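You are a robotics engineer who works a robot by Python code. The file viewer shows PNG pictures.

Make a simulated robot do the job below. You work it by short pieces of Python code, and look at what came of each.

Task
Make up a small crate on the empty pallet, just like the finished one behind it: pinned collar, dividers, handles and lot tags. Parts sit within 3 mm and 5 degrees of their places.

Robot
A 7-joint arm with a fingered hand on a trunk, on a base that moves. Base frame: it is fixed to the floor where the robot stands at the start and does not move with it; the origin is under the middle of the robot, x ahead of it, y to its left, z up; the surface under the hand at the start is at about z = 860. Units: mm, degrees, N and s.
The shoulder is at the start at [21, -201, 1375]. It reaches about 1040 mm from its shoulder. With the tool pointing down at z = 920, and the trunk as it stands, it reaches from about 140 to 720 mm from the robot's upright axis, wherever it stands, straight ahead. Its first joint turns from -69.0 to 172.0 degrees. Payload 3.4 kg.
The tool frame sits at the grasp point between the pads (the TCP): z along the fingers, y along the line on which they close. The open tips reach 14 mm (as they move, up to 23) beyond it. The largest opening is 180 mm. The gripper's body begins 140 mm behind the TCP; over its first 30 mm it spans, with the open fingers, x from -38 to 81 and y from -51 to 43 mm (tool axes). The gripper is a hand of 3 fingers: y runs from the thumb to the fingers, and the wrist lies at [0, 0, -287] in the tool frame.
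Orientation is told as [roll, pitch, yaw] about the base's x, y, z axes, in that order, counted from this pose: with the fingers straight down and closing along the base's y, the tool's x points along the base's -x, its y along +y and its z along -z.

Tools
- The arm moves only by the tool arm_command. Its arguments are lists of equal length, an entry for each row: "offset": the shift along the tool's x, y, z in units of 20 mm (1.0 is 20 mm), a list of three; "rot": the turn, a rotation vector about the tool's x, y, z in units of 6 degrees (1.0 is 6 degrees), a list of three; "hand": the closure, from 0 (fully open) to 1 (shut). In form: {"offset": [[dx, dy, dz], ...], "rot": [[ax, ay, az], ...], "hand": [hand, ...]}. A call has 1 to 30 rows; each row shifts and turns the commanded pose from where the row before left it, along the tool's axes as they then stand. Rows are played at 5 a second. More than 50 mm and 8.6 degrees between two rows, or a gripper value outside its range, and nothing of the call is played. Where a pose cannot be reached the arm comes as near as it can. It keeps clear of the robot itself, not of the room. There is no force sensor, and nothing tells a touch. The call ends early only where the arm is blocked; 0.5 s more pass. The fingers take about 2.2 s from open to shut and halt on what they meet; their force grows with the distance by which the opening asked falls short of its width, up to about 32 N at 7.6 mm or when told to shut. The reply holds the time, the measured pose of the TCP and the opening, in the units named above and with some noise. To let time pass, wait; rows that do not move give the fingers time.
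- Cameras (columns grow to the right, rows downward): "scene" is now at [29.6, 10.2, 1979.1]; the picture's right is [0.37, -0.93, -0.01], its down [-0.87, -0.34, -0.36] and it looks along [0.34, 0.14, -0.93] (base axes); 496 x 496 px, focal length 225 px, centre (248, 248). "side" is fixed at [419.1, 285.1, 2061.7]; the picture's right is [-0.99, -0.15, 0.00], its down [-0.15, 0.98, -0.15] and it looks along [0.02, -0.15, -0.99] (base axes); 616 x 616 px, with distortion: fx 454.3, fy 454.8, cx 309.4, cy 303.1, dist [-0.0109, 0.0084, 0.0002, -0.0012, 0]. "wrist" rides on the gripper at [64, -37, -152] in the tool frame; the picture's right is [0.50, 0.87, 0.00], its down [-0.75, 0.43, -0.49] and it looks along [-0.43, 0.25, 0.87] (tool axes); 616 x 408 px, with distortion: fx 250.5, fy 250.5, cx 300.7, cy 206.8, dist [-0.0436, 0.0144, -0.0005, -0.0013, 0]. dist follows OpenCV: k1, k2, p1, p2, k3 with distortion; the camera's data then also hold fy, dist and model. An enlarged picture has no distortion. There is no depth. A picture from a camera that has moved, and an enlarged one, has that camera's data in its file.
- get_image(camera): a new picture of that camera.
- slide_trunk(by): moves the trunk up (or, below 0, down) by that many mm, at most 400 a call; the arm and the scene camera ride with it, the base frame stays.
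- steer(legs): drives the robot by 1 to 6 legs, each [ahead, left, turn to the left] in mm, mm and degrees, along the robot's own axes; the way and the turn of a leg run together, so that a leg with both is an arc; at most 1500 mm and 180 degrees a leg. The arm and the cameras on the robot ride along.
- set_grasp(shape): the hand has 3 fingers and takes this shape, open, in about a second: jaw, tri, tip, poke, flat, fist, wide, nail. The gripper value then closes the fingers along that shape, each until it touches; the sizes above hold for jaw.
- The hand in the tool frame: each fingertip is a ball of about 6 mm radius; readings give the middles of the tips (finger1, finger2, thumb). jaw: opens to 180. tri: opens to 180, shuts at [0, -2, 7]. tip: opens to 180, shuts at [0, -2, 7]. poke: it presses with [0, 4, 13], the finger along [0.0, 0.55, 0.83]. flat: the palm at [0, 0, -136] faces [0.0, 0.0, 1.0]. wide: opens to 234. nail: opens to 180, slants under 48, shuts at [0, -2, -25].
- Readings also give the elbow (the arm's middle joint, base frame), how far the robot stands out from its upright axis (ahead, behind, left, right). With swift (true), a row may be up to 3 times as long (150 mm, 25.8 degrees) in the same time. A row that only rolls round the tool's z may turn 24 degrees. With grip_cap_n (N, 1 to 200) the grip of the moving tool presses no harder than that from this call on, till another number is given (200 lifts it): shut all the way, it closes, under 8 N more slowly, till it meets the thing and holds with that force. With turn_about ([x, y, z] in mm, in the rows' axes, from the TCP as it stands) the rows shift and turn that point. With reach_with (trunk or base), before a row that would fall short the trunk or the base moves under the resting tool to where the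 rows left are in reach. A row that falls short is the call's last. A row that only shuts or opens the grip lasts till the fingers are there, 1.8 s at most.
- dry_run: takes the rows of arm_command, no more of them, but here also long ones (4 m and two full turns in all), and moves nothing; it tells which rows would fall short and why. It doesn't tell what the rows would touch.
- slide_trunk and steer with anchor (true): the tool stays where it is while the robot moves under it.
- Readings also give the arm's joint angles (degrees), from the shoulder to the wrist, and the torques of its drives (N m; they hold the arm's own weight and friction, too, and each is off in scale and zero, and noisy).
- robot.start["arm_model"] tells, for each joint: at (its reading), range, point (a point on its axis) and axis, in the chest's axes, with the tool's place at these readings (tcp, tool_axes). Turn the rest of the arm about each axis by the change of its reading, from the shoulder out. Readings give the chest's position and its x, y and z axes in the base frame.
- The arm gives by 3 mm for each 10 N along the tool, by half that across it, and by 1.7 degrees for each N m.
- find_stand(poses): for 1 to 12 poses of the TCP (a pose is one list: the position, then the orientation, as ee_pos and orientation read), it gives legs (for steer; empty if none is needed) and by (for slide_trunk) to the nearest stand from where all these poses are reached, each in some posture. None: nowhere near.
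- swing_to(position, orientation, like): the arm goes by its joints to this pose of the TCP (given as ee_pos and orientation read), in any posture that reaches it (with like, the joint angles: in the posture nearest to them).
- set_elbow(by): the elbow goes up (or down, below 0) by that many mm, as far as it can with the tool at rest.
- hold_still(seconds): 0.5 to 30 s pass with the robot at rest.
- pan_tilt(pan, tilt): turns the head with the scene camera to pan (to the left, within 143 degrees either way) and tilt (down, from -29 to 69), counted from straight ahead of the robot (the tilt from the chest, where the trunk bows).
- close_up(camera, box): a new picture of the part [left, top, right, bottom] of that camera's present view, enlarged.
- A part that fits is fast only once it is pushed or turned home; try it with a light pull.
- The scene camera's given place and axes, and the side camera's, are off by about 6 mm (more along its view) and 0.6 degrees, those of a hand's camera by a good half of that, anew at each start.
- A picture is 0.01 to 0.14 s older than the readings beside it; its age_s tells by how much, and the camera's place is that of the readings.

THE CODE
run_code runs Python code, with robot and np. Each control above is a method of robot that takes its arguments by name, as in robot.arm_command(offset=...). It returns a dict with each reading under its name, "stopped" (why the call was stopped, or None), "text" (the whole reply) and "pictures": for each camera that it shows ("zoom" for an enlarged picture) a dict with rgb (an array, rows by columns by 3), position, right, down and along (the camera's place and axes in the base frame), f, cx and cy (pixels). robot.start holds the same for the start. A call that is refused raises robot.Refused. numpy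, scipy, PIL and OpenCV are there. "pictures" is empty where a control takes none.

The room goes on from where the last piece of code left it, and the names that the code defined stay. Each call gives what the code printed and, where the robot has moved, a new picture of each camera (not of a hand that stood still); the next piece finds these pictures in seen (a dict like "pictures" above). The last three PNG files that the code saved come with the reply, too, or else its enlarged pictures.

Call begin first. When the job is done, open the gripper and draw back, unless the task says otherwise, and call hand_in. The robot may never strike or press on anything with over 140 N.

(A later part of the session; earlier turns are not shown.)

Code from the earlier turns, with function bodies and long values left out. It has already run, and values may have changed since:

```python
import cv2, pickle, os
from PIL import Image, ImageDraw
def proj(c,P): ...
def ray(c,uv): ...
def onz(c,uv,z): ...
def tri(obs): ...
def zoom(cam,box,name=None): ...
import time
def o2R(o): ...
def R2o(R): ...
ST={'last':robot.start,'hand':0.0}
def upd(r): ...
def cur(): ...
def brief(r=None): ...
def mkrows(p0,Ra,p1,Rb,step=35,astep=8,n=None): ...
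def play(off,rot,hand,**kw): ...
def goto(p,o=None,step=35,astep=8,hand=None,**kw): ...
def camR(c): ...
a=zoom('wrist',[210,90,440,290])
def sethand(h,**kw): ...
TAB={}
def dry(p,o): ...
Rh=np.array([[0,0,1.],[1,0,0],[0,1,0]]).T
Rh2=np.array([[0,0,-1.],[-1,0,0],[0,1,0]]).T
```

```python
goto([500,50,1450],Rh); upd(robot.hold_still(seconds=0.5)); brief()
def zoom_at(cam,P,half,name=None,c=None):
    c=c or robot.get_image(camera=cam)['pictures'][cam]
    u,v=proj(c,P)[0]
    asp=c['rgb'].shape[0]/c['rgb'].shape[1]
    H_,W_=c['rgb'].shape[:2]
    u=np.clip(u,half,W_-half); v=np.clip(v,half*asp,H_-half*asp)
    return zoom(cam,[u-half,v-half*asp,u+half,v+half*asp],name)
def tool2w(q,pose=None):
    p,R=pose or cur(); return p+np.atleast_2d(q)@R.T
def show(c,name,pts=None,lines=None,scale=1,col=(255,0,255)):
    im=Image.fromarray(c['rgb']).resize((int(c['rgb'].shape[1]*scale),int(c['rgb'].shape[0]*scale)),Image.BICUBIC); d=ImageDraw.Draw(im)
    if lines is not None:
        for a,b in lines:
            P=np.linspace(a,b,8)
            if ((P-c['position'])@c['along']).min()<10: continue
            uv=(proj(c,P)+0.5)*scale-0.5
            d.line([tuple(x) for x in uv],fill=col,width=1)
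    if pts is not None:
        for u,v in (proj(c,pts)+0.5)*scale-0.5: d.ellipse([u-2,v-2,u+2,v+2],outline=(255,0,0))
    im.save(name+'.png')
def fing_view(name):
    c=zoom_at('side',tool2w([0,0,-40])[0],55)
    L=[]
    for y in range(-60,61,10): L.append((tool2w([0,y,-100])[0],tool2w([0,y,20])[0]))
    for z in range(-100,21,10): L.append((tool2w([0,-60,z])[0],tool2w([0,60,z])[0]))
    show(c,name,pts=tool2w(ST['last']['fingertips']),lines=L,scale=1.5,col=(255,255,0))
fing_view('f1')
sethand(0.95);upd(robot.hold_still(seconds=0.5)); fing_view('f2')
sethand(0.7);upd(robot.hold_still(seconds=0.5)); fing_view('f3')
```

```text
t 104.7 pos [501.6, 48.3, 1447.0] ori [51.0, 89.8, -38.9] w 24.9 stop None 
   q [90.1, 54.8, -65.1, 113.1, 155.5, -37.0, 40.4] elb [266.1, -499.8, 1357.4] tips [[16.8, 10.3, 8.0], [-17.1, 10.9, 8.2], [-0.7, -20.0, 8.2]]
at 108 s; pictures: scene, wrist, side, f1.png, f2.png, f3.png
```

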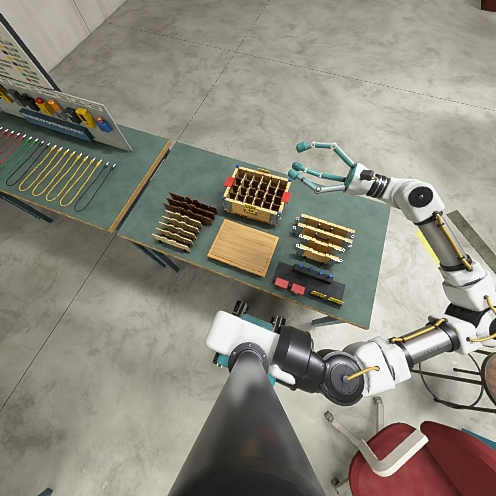

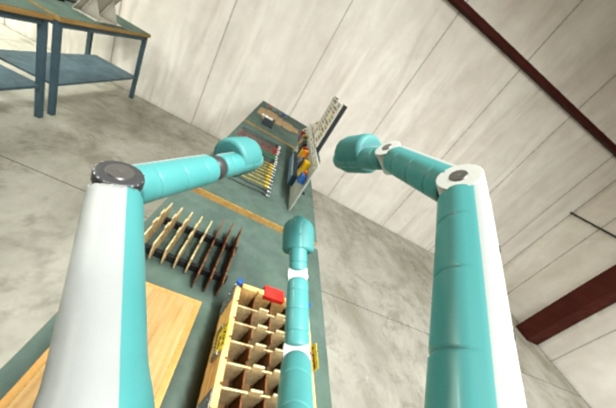

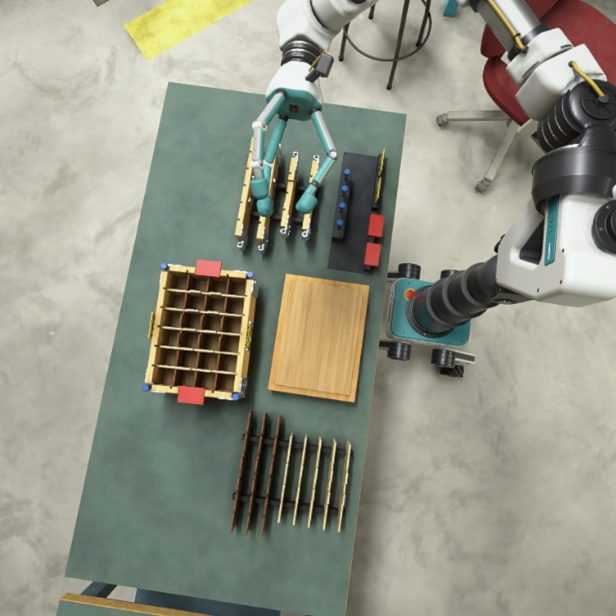

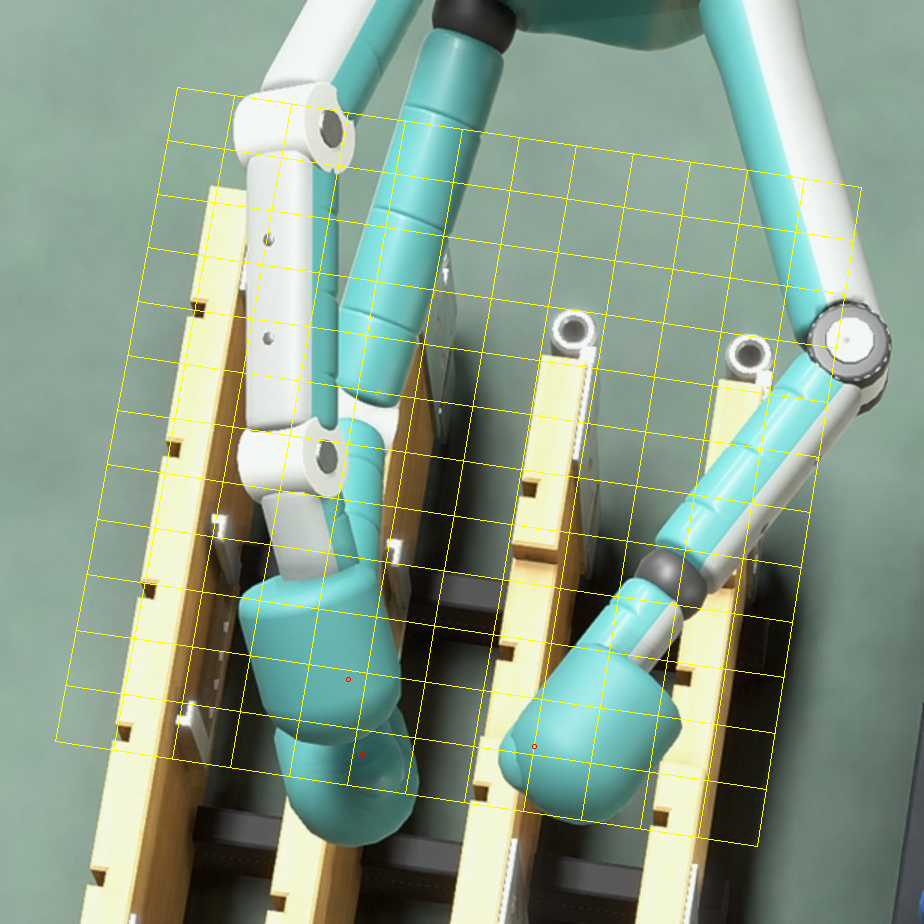

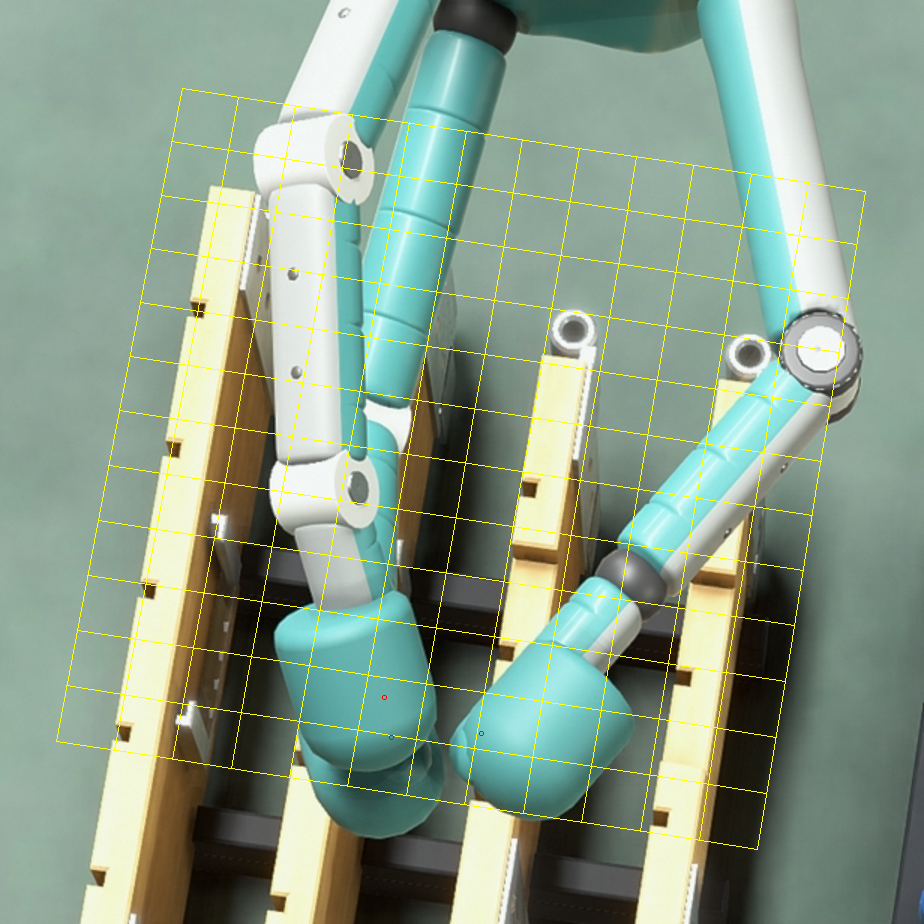

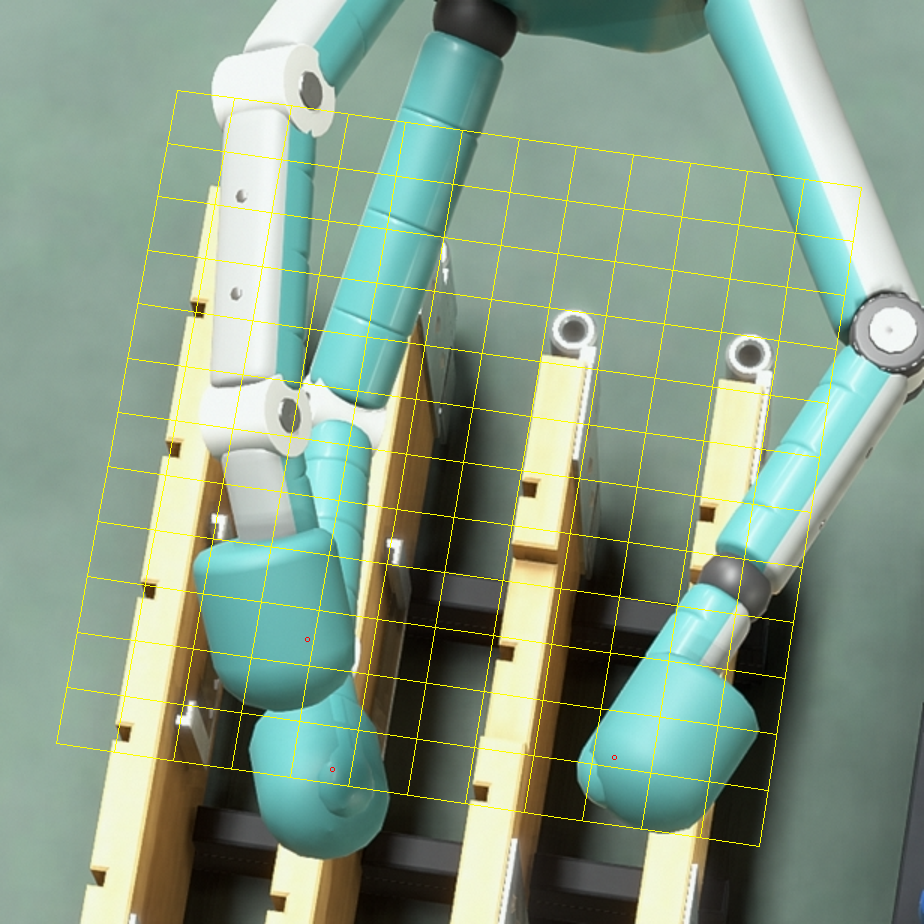

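```python
import warnings; warnings.filterwarnings('ignore')
SH={}
def shot(name,cam='wrist',pts=None,half=77,grid=None):
    full=robot.get_image(camera=cam)['pictures'][cam]
    H_,W_=full['rgb'].shape[:2]; pics=[]
    asp=H_/W_
    boxes=[]
    if grid:
        for i in range(grid):
            for j in range(grid):
                boxes.append([W_*i/grid,H_*j/grid,W_*(i+1)/grid,H_*(j+1)/grid])
    if pts is not None:
        for P in np.atleast_2d(pts):
            if (P-full['position'])@full['along']<20: continue
            u,v=proj(full,P)[0]
            if not(-10<u<W_+10 and -10<v<H_+10): continue
            u=np.clip(u,half,W_-half); v=np.clip(v,half*asp,H_-half*asp)
            boxes.append([u-half,v-half*asp,u+half,v+half*asp])
    for b in boxes: pics.append(zoom(cam,b))
    s={'cam':cam,'full':full,'pics':pics,'rd':{k:v for k,v in ST['last'].items() if k not in('pictures','text')},'name':name}
    SH[name]=s
    return s
def mosaic(s,k=3):
    # undistorted mosaic from the zoom tiles
    f=s['full'];H_,W_=f['rgb'].shape[:2]
    c={'position':f['position'],'right':f['right'],'down':f['down'],'along':f['along'],'f':f['f']*k,'cx':f['cx']*k,'cy':f['cy']*k}
    out=np.zeros((H_*k,W_*k,3),np.uint8)
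    for p in s['pics']:
        sc=c['f']/p['f']
        M=np.array([[sc,0,c['cx']-sc*p['cx']],[0,sc,c['cy']-sc*p['cy']]])
        w=cv2.warpAffine(p['rgb'],M,(W_*k,H_*k),flags=cv2.INTER_LINEAR,borderMode=cv2.BORDER_REPLICATE)
        m=cv2.warpAffine(np.ones(p['rgb'].shape[:2],np.uint8),M,(W_*k,H_*k),flags=cv2.INTER_NEAREST)
        out[m>0]=w[m>0]
    c['rgb']=out
    return c
def settle(s=0.5): return upd(robot.hold_still(seconds=s))
sethand(0)
goto([500,-200,1250],[0,0,0])
goto([540,-160,1090],[0,0,30]); settle(); brief()
t0=time.time(); s=shot('w1',grid=3); print(time.time()-t0)
for p in s['pics']: print(p['rgb'].shape,p['f'],p['cx'],p['cy'],p['position'],p['along']*100)
Image.fromarray(mosaic(s)['rgb']).save('m.png')
```

```text
t 116.4 pos [540.7, -160.8, 1093.4] ori [-0.1, 0.3, 30.1] w 180.0 stop None 
   q [91.7, 44.7, -87.9, 113.3, 92.2, -93.0, -51.4] elb [316.6, -448.3, 1364.9] tips [[84.0, 48.0, 7.2], [-84.0, 48.8, 8.2], [-0.9, -95.9, 8.2]]
10.778818845748901
(411, 616, 3) 724.8 894.9 616.5 [ 504.7 -223.6 1245.4] [ 24.14  42.22 -87.37]
(411, 616, 3) 723.3 893.6 212.9 [ 504.7 -223.6 1245.4] [ 24.14  42.22 -87.37]
(411, 616, 3) 723.6 894.1 -190.0 [ 504.7 -223.6 1245.4] [ 24.14  42.22 -87.37]
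(411, 616, 3) 725.9 284.8 616.3 [ 504.7 -223.6 1245.4] [ 24.14  42.22 -87.37]
(411, 616, 3) 741.3 285.2 213.4 [ 504.7 -223.6 1245.4] [ 24.14  42.22 -87.37]
(411, 616, 3) 724.1 284.9 -189.2 [ 504.7 -223.6 1245.4] [ 24.14  42.22 -87.37]
(411, 616, 3) 715.5 -319.3 613.2 [ 504.7 -223.6 1245.4] [ 24.14  42.22 -87.37]
(411, 616, 3) 713.5 -317.4 212.7 [ 504.7 -223.6 1245.4] [ 24.14  42.22 -87.37]
(411, 616, 3) 715.0 -319.0 -187.2 [ 504.7 -223.6 1245.4] [ 24.14  42.22 -87.37]
at 116 s; pictures: scene, wrist, side, m.png
```

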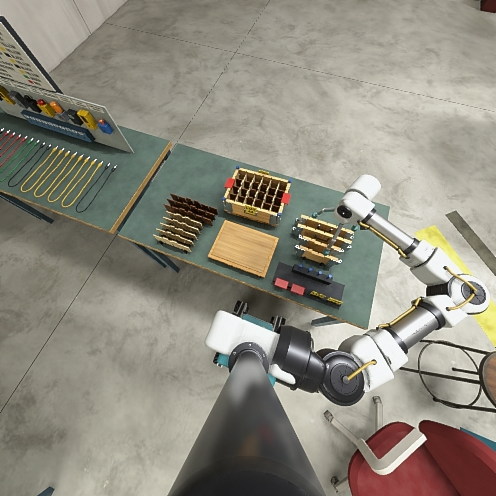

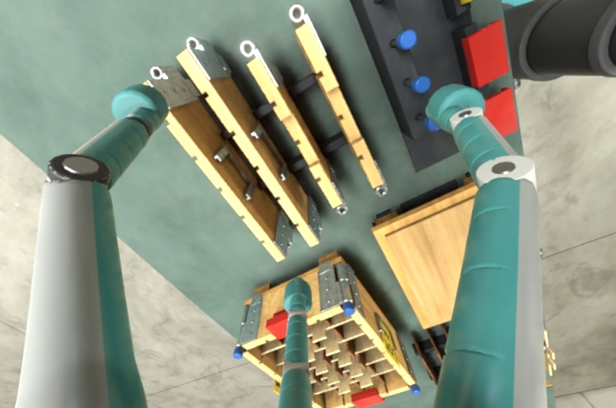

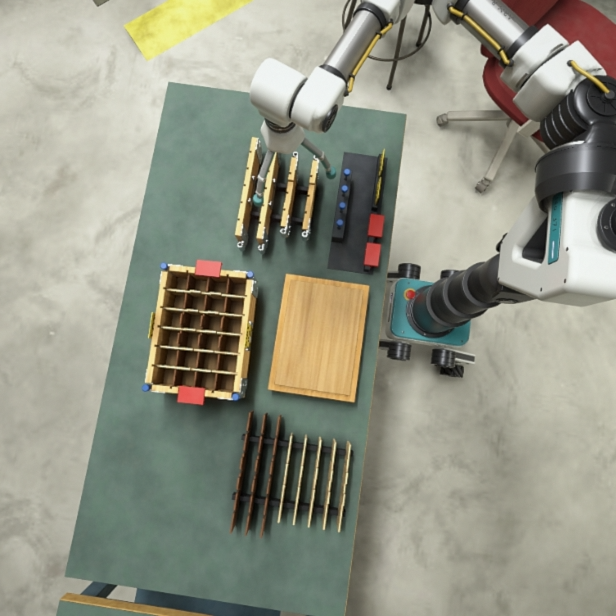

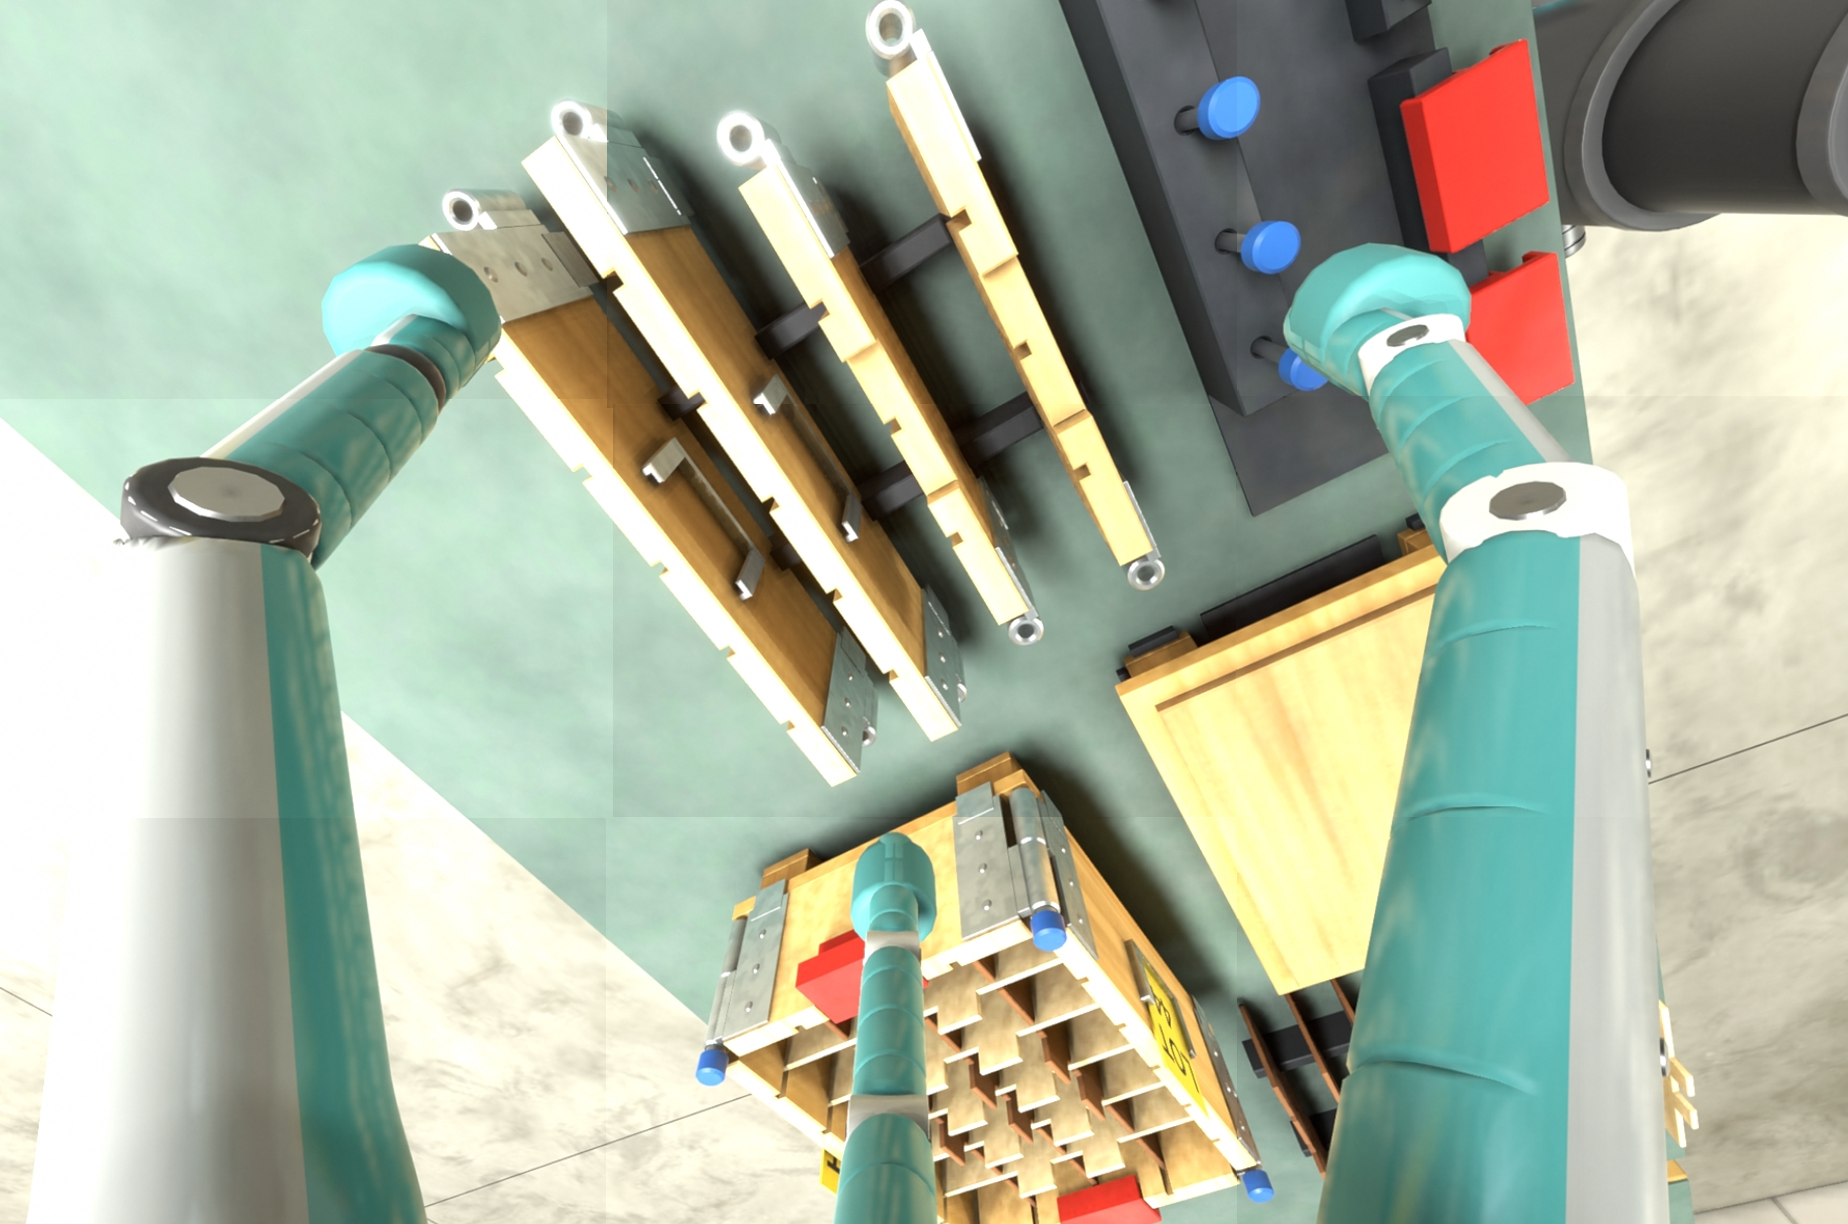

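```python
def gy(p,yaw,yaw0=None,**kw):
    # straight move with tool down, yaw interpolated continuously (unwrapped)
    p0,Ra=cur(); y0=ST.get('yaw',R2o(Ra)[2])
    ym=R2o(Ra)[2]; y0=ym+360*round((y0-ym)/360)
    n=int(np.ceil(abs(yaw-y0)/150)) or 1
    for i in range(1,n+1):
        r=goto(p0+(np.array(p)-p0)*i/n,[0,0,y0+(yaw-y0)*i/n],**kw)
    ST['yaw']=yaw
    return r
def sv(name,k=2,out=None):
    Image.fromarray(mosaic(SH[name],k)['rgb']).save((out or name)+'.png')
gy([440,-150,1090],-30); settle(); brief(); shot('w2',grid=3)
gy([580,-100,1090],-120); settle(); brief(); shot('w3',grid=3)
gy([640,-150,1090],-190); settle(); brief(); shot('w4',grid=3)
for n in ['w2','w3','w4']: sv(n)
```

```text
t 119.0 pos [436.6, -147.6, 1087.9] ori [0.1, 0.0, -30.0] w 180.0 stop None 
   q [91.9, 51.2, -88.7, 133.1, 92.4, -91.4, 21.9] elb [286.2, -481.8, 1372.5] tips [[84.0, 48.0, 7.2], [-84.0, 48.8, 8.2], [-0.9, -95.9, 8.2]]
t 122.4 pos [580.9, -101.1, 1090.2] ori [0.2, 0.0, -119.9] w 180.0 stop None 
   q [90.4, 34.3, -89.3, 103.2, 90.0, -91.0, 98.8] elb [357.8, -391.3, 1374.3] tips [[84.0, 48.0, 7.2], [-84.0, 48.8, 8.2], [-0.9, -95.9, 8.2]]
t 125.3 pos [641.0, -149.7, 1091.9] ori [-0.1, -0.3, 169.8] w 180.0 stop None 
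   q [90.8, 33.6, -89.2, 90.2, 90.6, -91.2, 156.8] elb [360.1, -387.4, 1373.5] tips [[84.0, 48.0, 7.2], [-84.0, 48.8, 8.2], [-0.9, -95.9, 8.2]]
at 125 s; pictures: scene, wrist, side, w2.png, w3.png, w4.png
```

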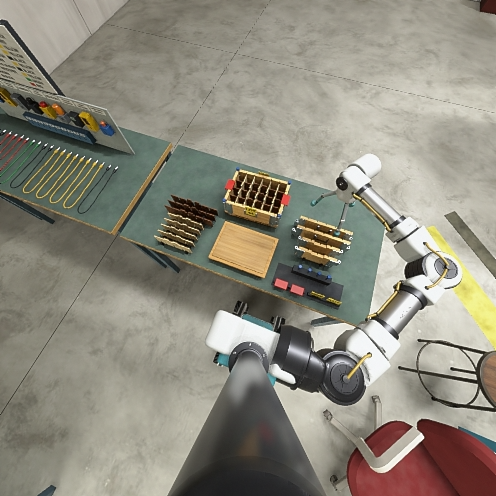

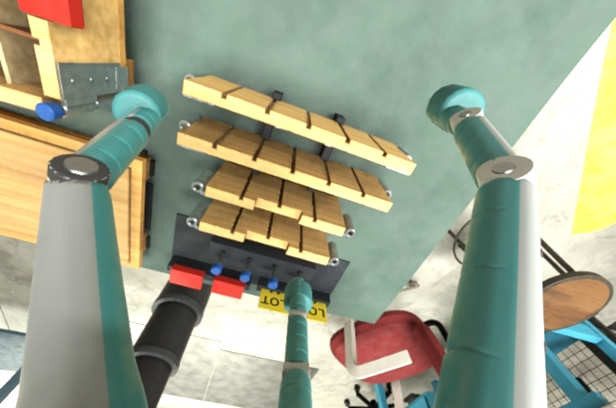

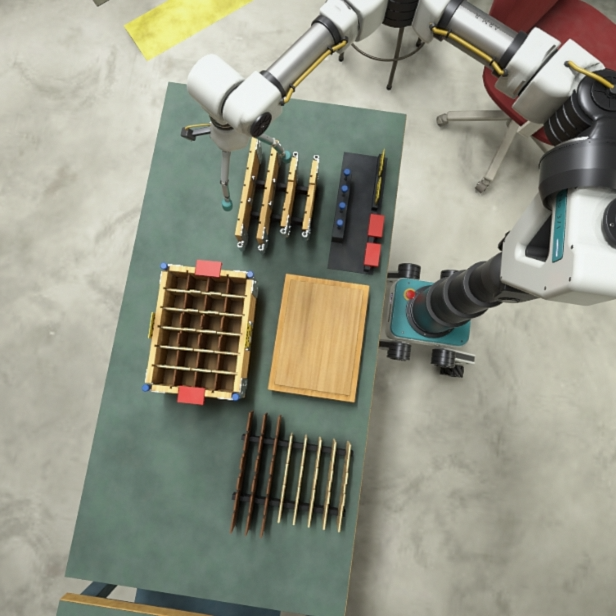

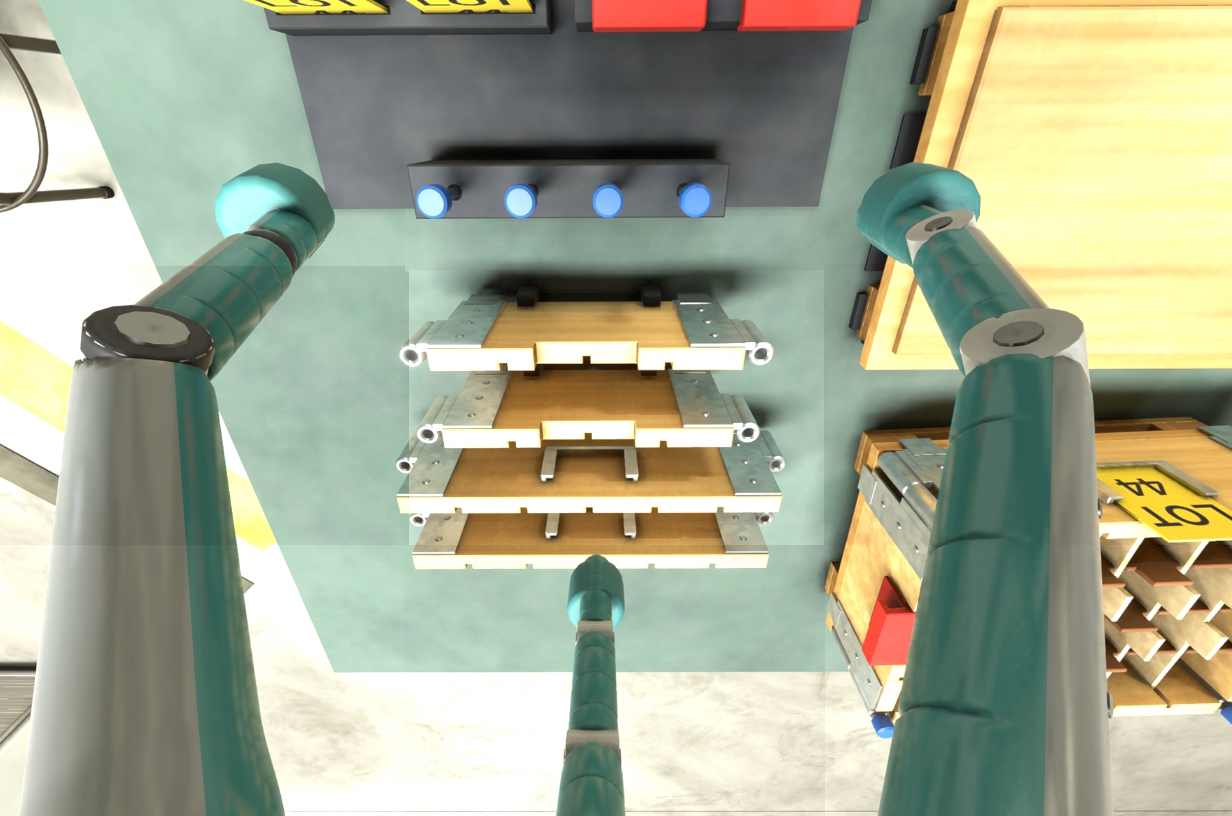

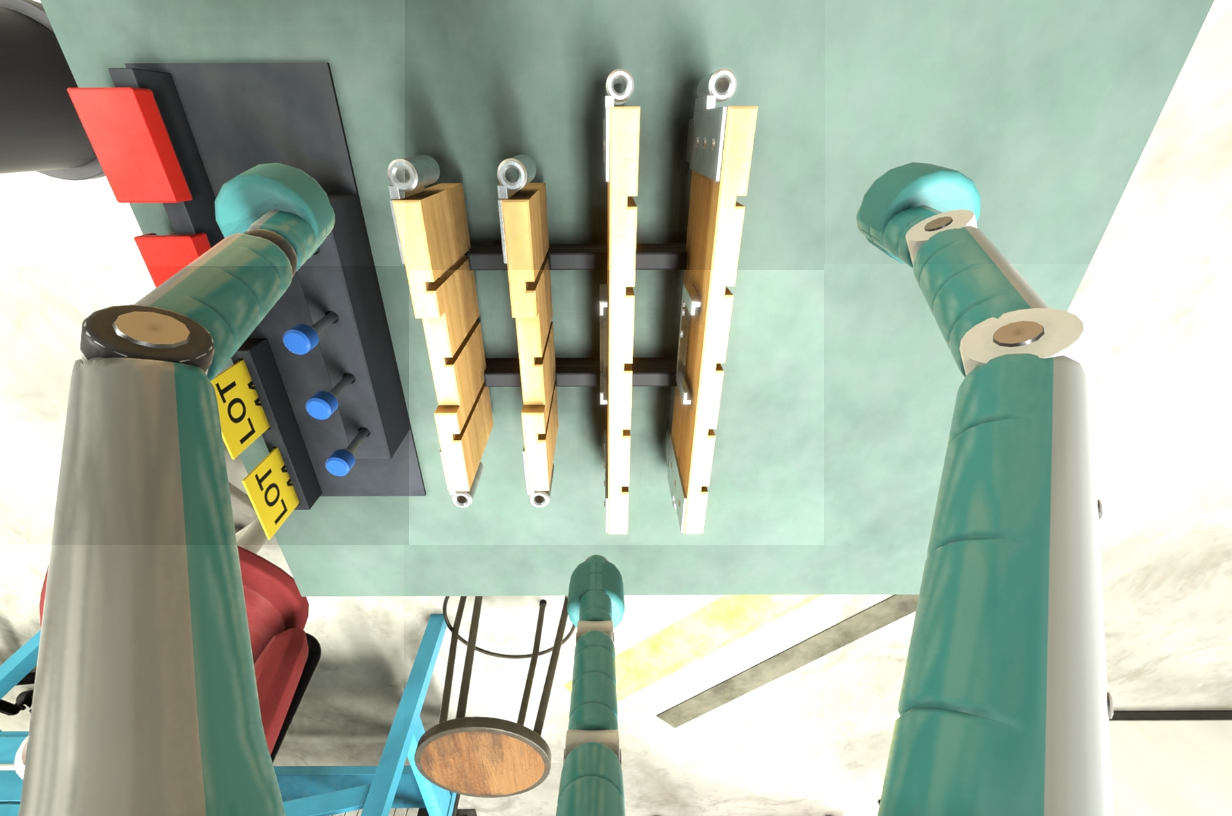

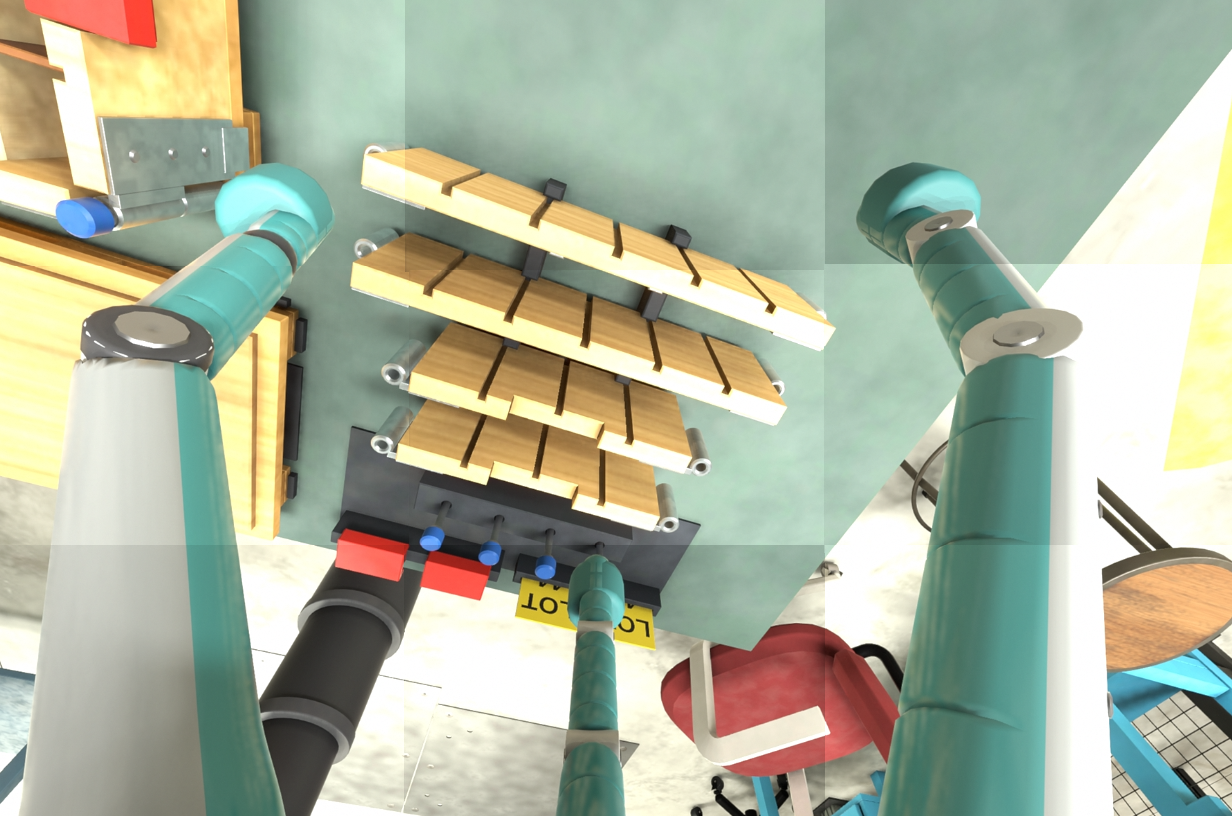

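```python
gy([420,-130,1050],-190); settle(); brief(); shot('s1',grid=3)
gy([400,-20,1050],-120); settle(); brief(); shot('s2',grid=3)
gy([420,190,1090],-120); settle(); brief(); shot('p1',grid=3)
for n in ['s1','s2','p1']: sv(n)
```

```text
t 129.1 pos [464.5, -131.3, 1057.7] ori [-0.1, -0.2, 170.5] w 180.0 stop None 
   q [133.8, 23.0, -146.4, 126.8, 110.8, -42.1, 173.2] elb [299.1, -333.5, 1601.4] tips [[84.0, 48.0, 7.2], [-84.0, 48.8, 8.2], [-0.9, -95.9, 8.2]]
t 132.7 pos [399.1, -23.6, 1048.4] ori [0.1, -0.3, -120.2] w 180.0 stop None 
   q [121.3, 21.6, -127.0, 132.9, 97.6, -54.1, 129.5] elb [346.9, -317.2, 1546.2] tips [[84.0, 48.0, 7.2], [-84.0, 48.8, 8.2], [-0.9, -95.9, 8.2]]
t 135.3 pos [419.4, 190.3, 1091.4] ori [0.1, 0.1, -120.2] w 180.0 stop None 
   q [116.6, -4.6, -111.3, 104.4, 112.3, -62.8, 128.7] elb [367.9, -138.5, 1531.5] tips [[84.0, 48.0, 7.2], [-84.0, 48.8, 8.2], [-0.9, -95.9, 8.2]]
at 135 s; pictures: scene, wrist, side, s1.png, s2.png, p1.png
```

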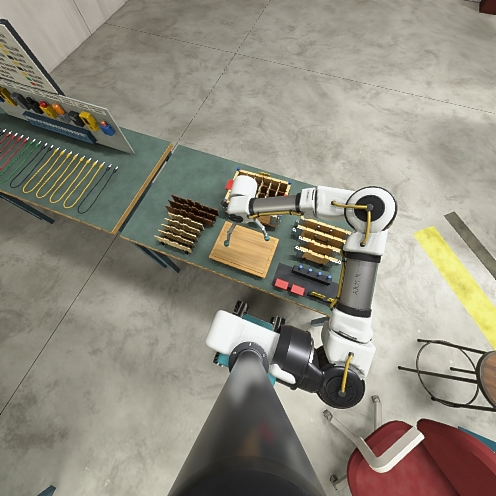

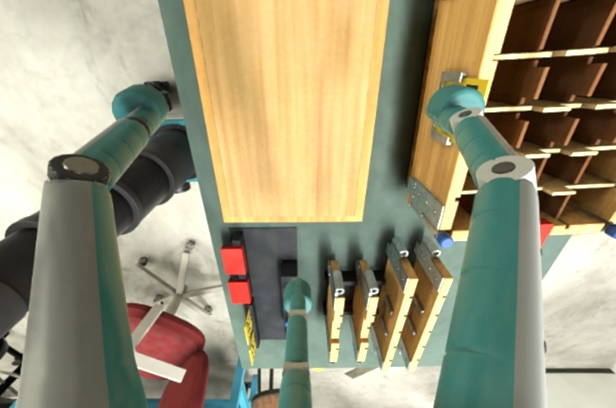

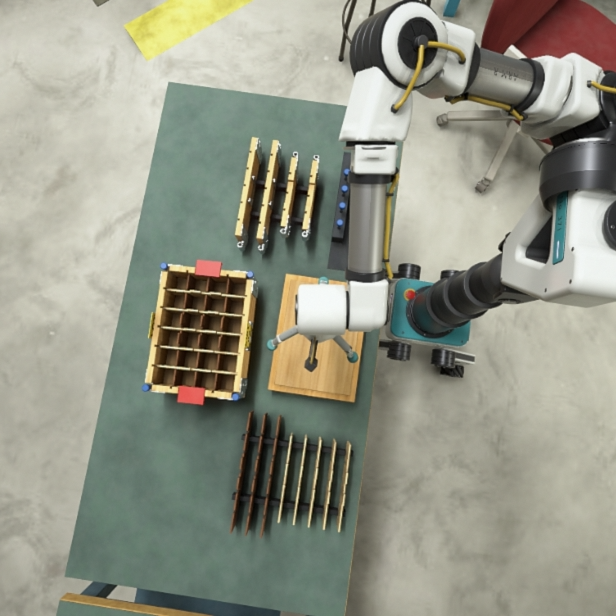

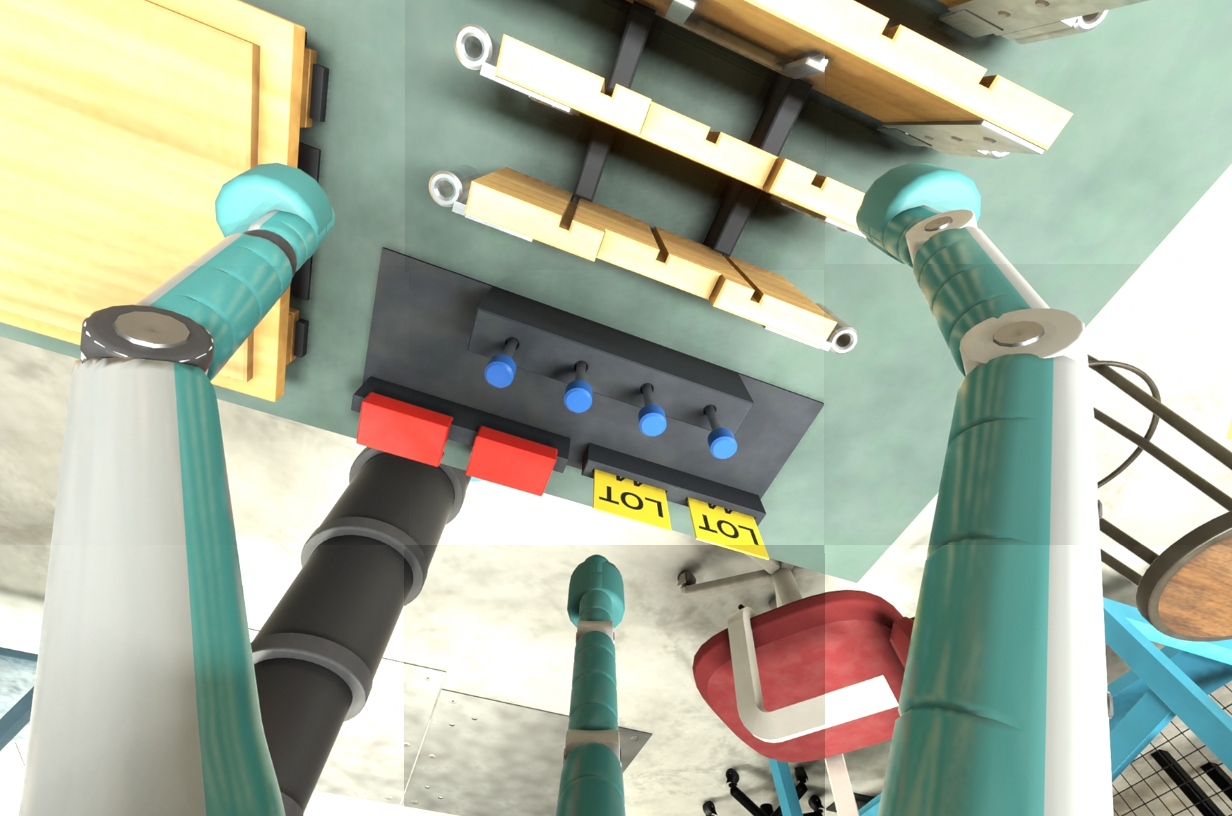

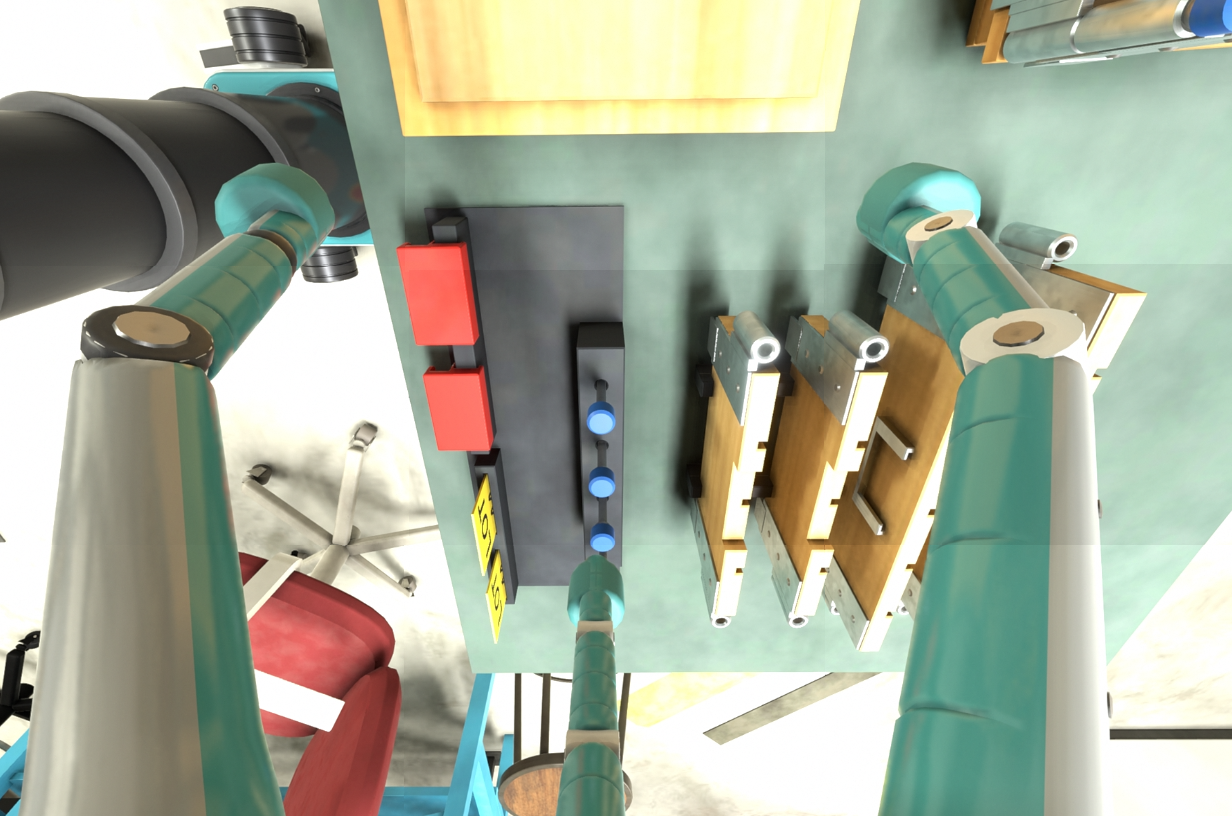

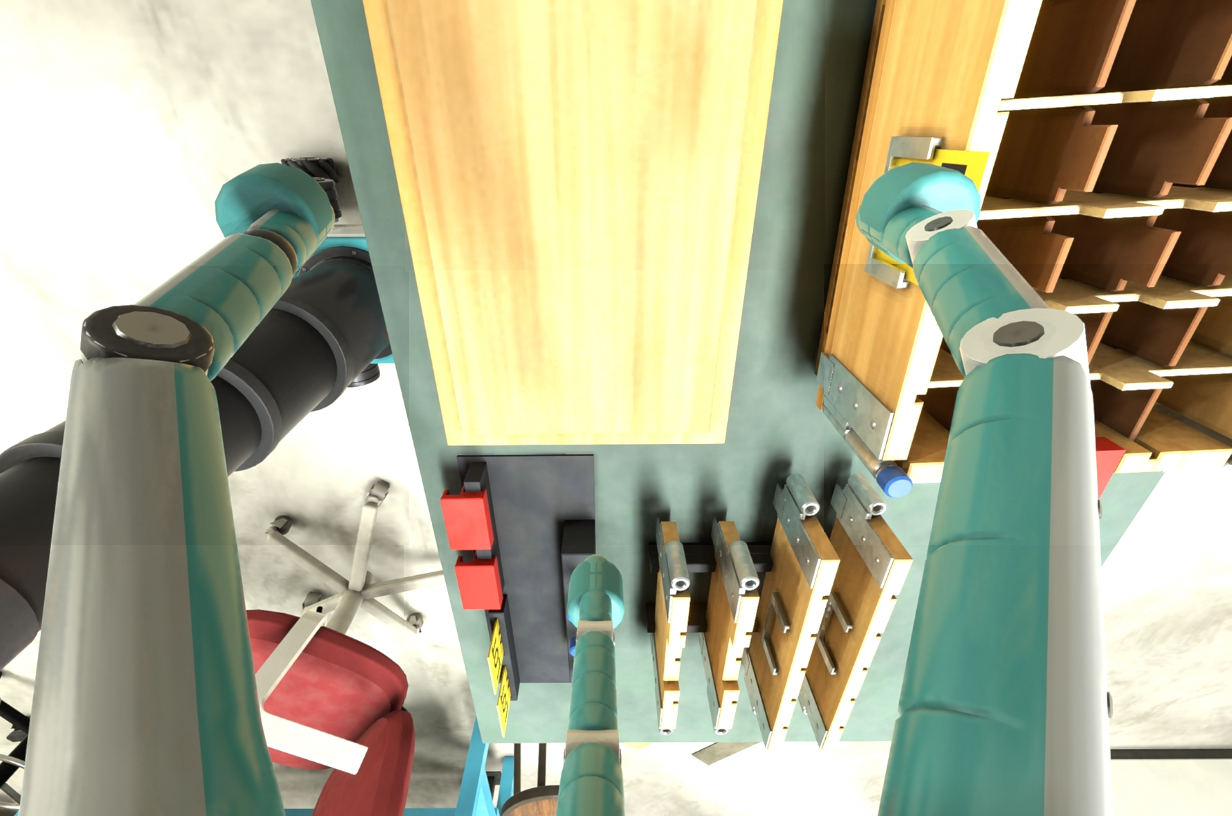

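```python
_play0=play
def play(off,rot,hand,**kw):
    for i in range(0,len(off),30):
        r=upd(robot.arm_command(offset=off[i:i+30],rot=rot[i:i+30],hand=hand[i:i+30],**kw))
        known=('t:','ee_pos','orientation','grip_width','shape','fingertips','joint angles','joint torques','elbow','joints allow','trunk travel','robot x','stands out','chest ','head pan')
        extra=[l for l in r['text'].split('\n') if not l.startswith(known)]
        if extra: print('NOTE',extra)
        if r['stopped']: print('STOPPED',r['stopped']); break
    return r
gy([370,190,1100],-30); settle(); brief(); shot('p2',grid=3)
gy([410,100,1090],60); settle(); brief(); shot('p3',grid=3)
gy([670,60,1120],60); settle(); brief(); shot('c1',grid=3)
gy([610,200,1120],-30); settle(); brief(); shot('c2',grid=3)
for n in ['p2','c1','c2']: sv(n)
```

```text
t 138.7 pos [369.8, 187.8, 1099.9] ori [0.0, 0.1, -29.9] w 180.0 stop None 
   q [110.1, -1.2, -102.8, 112.5, 104.3, -70.8, 49.0] elb [383.8, -163.5, 1497.6] tips [[84.0, 48.0, 7.2], [-84.0, 48.8, 8.2], [-0.9, -95.9, 8.2]]
t 142.0 pos [410.6, 101.0, 1088.2] ori [0.2, 0.0, 59.9] w 180.0 stop None 
   q [104.2, 12.9, -101.5, 118.8, 98.3, -76.2, -46.4] elb [391.6, -257.1, 1457.5] tips [[84.0, 48.0, 7.2], [-84.0, 48.8, 8.2], [-0.9, -95.9, 8.2]]
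t 144.6 pos [669.6, 60.1, 1124.8] ori [0.0, 0.0, 59.9] w 180.0 stop None 
   q [100.0, 4.0, -99.9, 65.2, 102.5, -85.8, -90.0] elb [402.5, -195.8, 1432.0] tips [[84.0, 48.0, 7.2], [-84.0, 48.8, 8.2], [-0.9, -95.9, 8.2]]
t 148.1 pos [608.3, 202.2, 1115.1] ori [0.0, 0.1, -29.7] w 180.0 stop None 
   q [102.8, -12.2, -104.5, 58.8, 109.5, -82.2, 7.8] elb [384.6, -89.2, 1438.4] tips [[84.0, 48.0, 7.2], [-84.0, 48.8, 8.2], [-0.9, -95.9, 8.2]]
at 148 s; pictures: scene, wrist, side, p2.png, c1.png, c2.png
```

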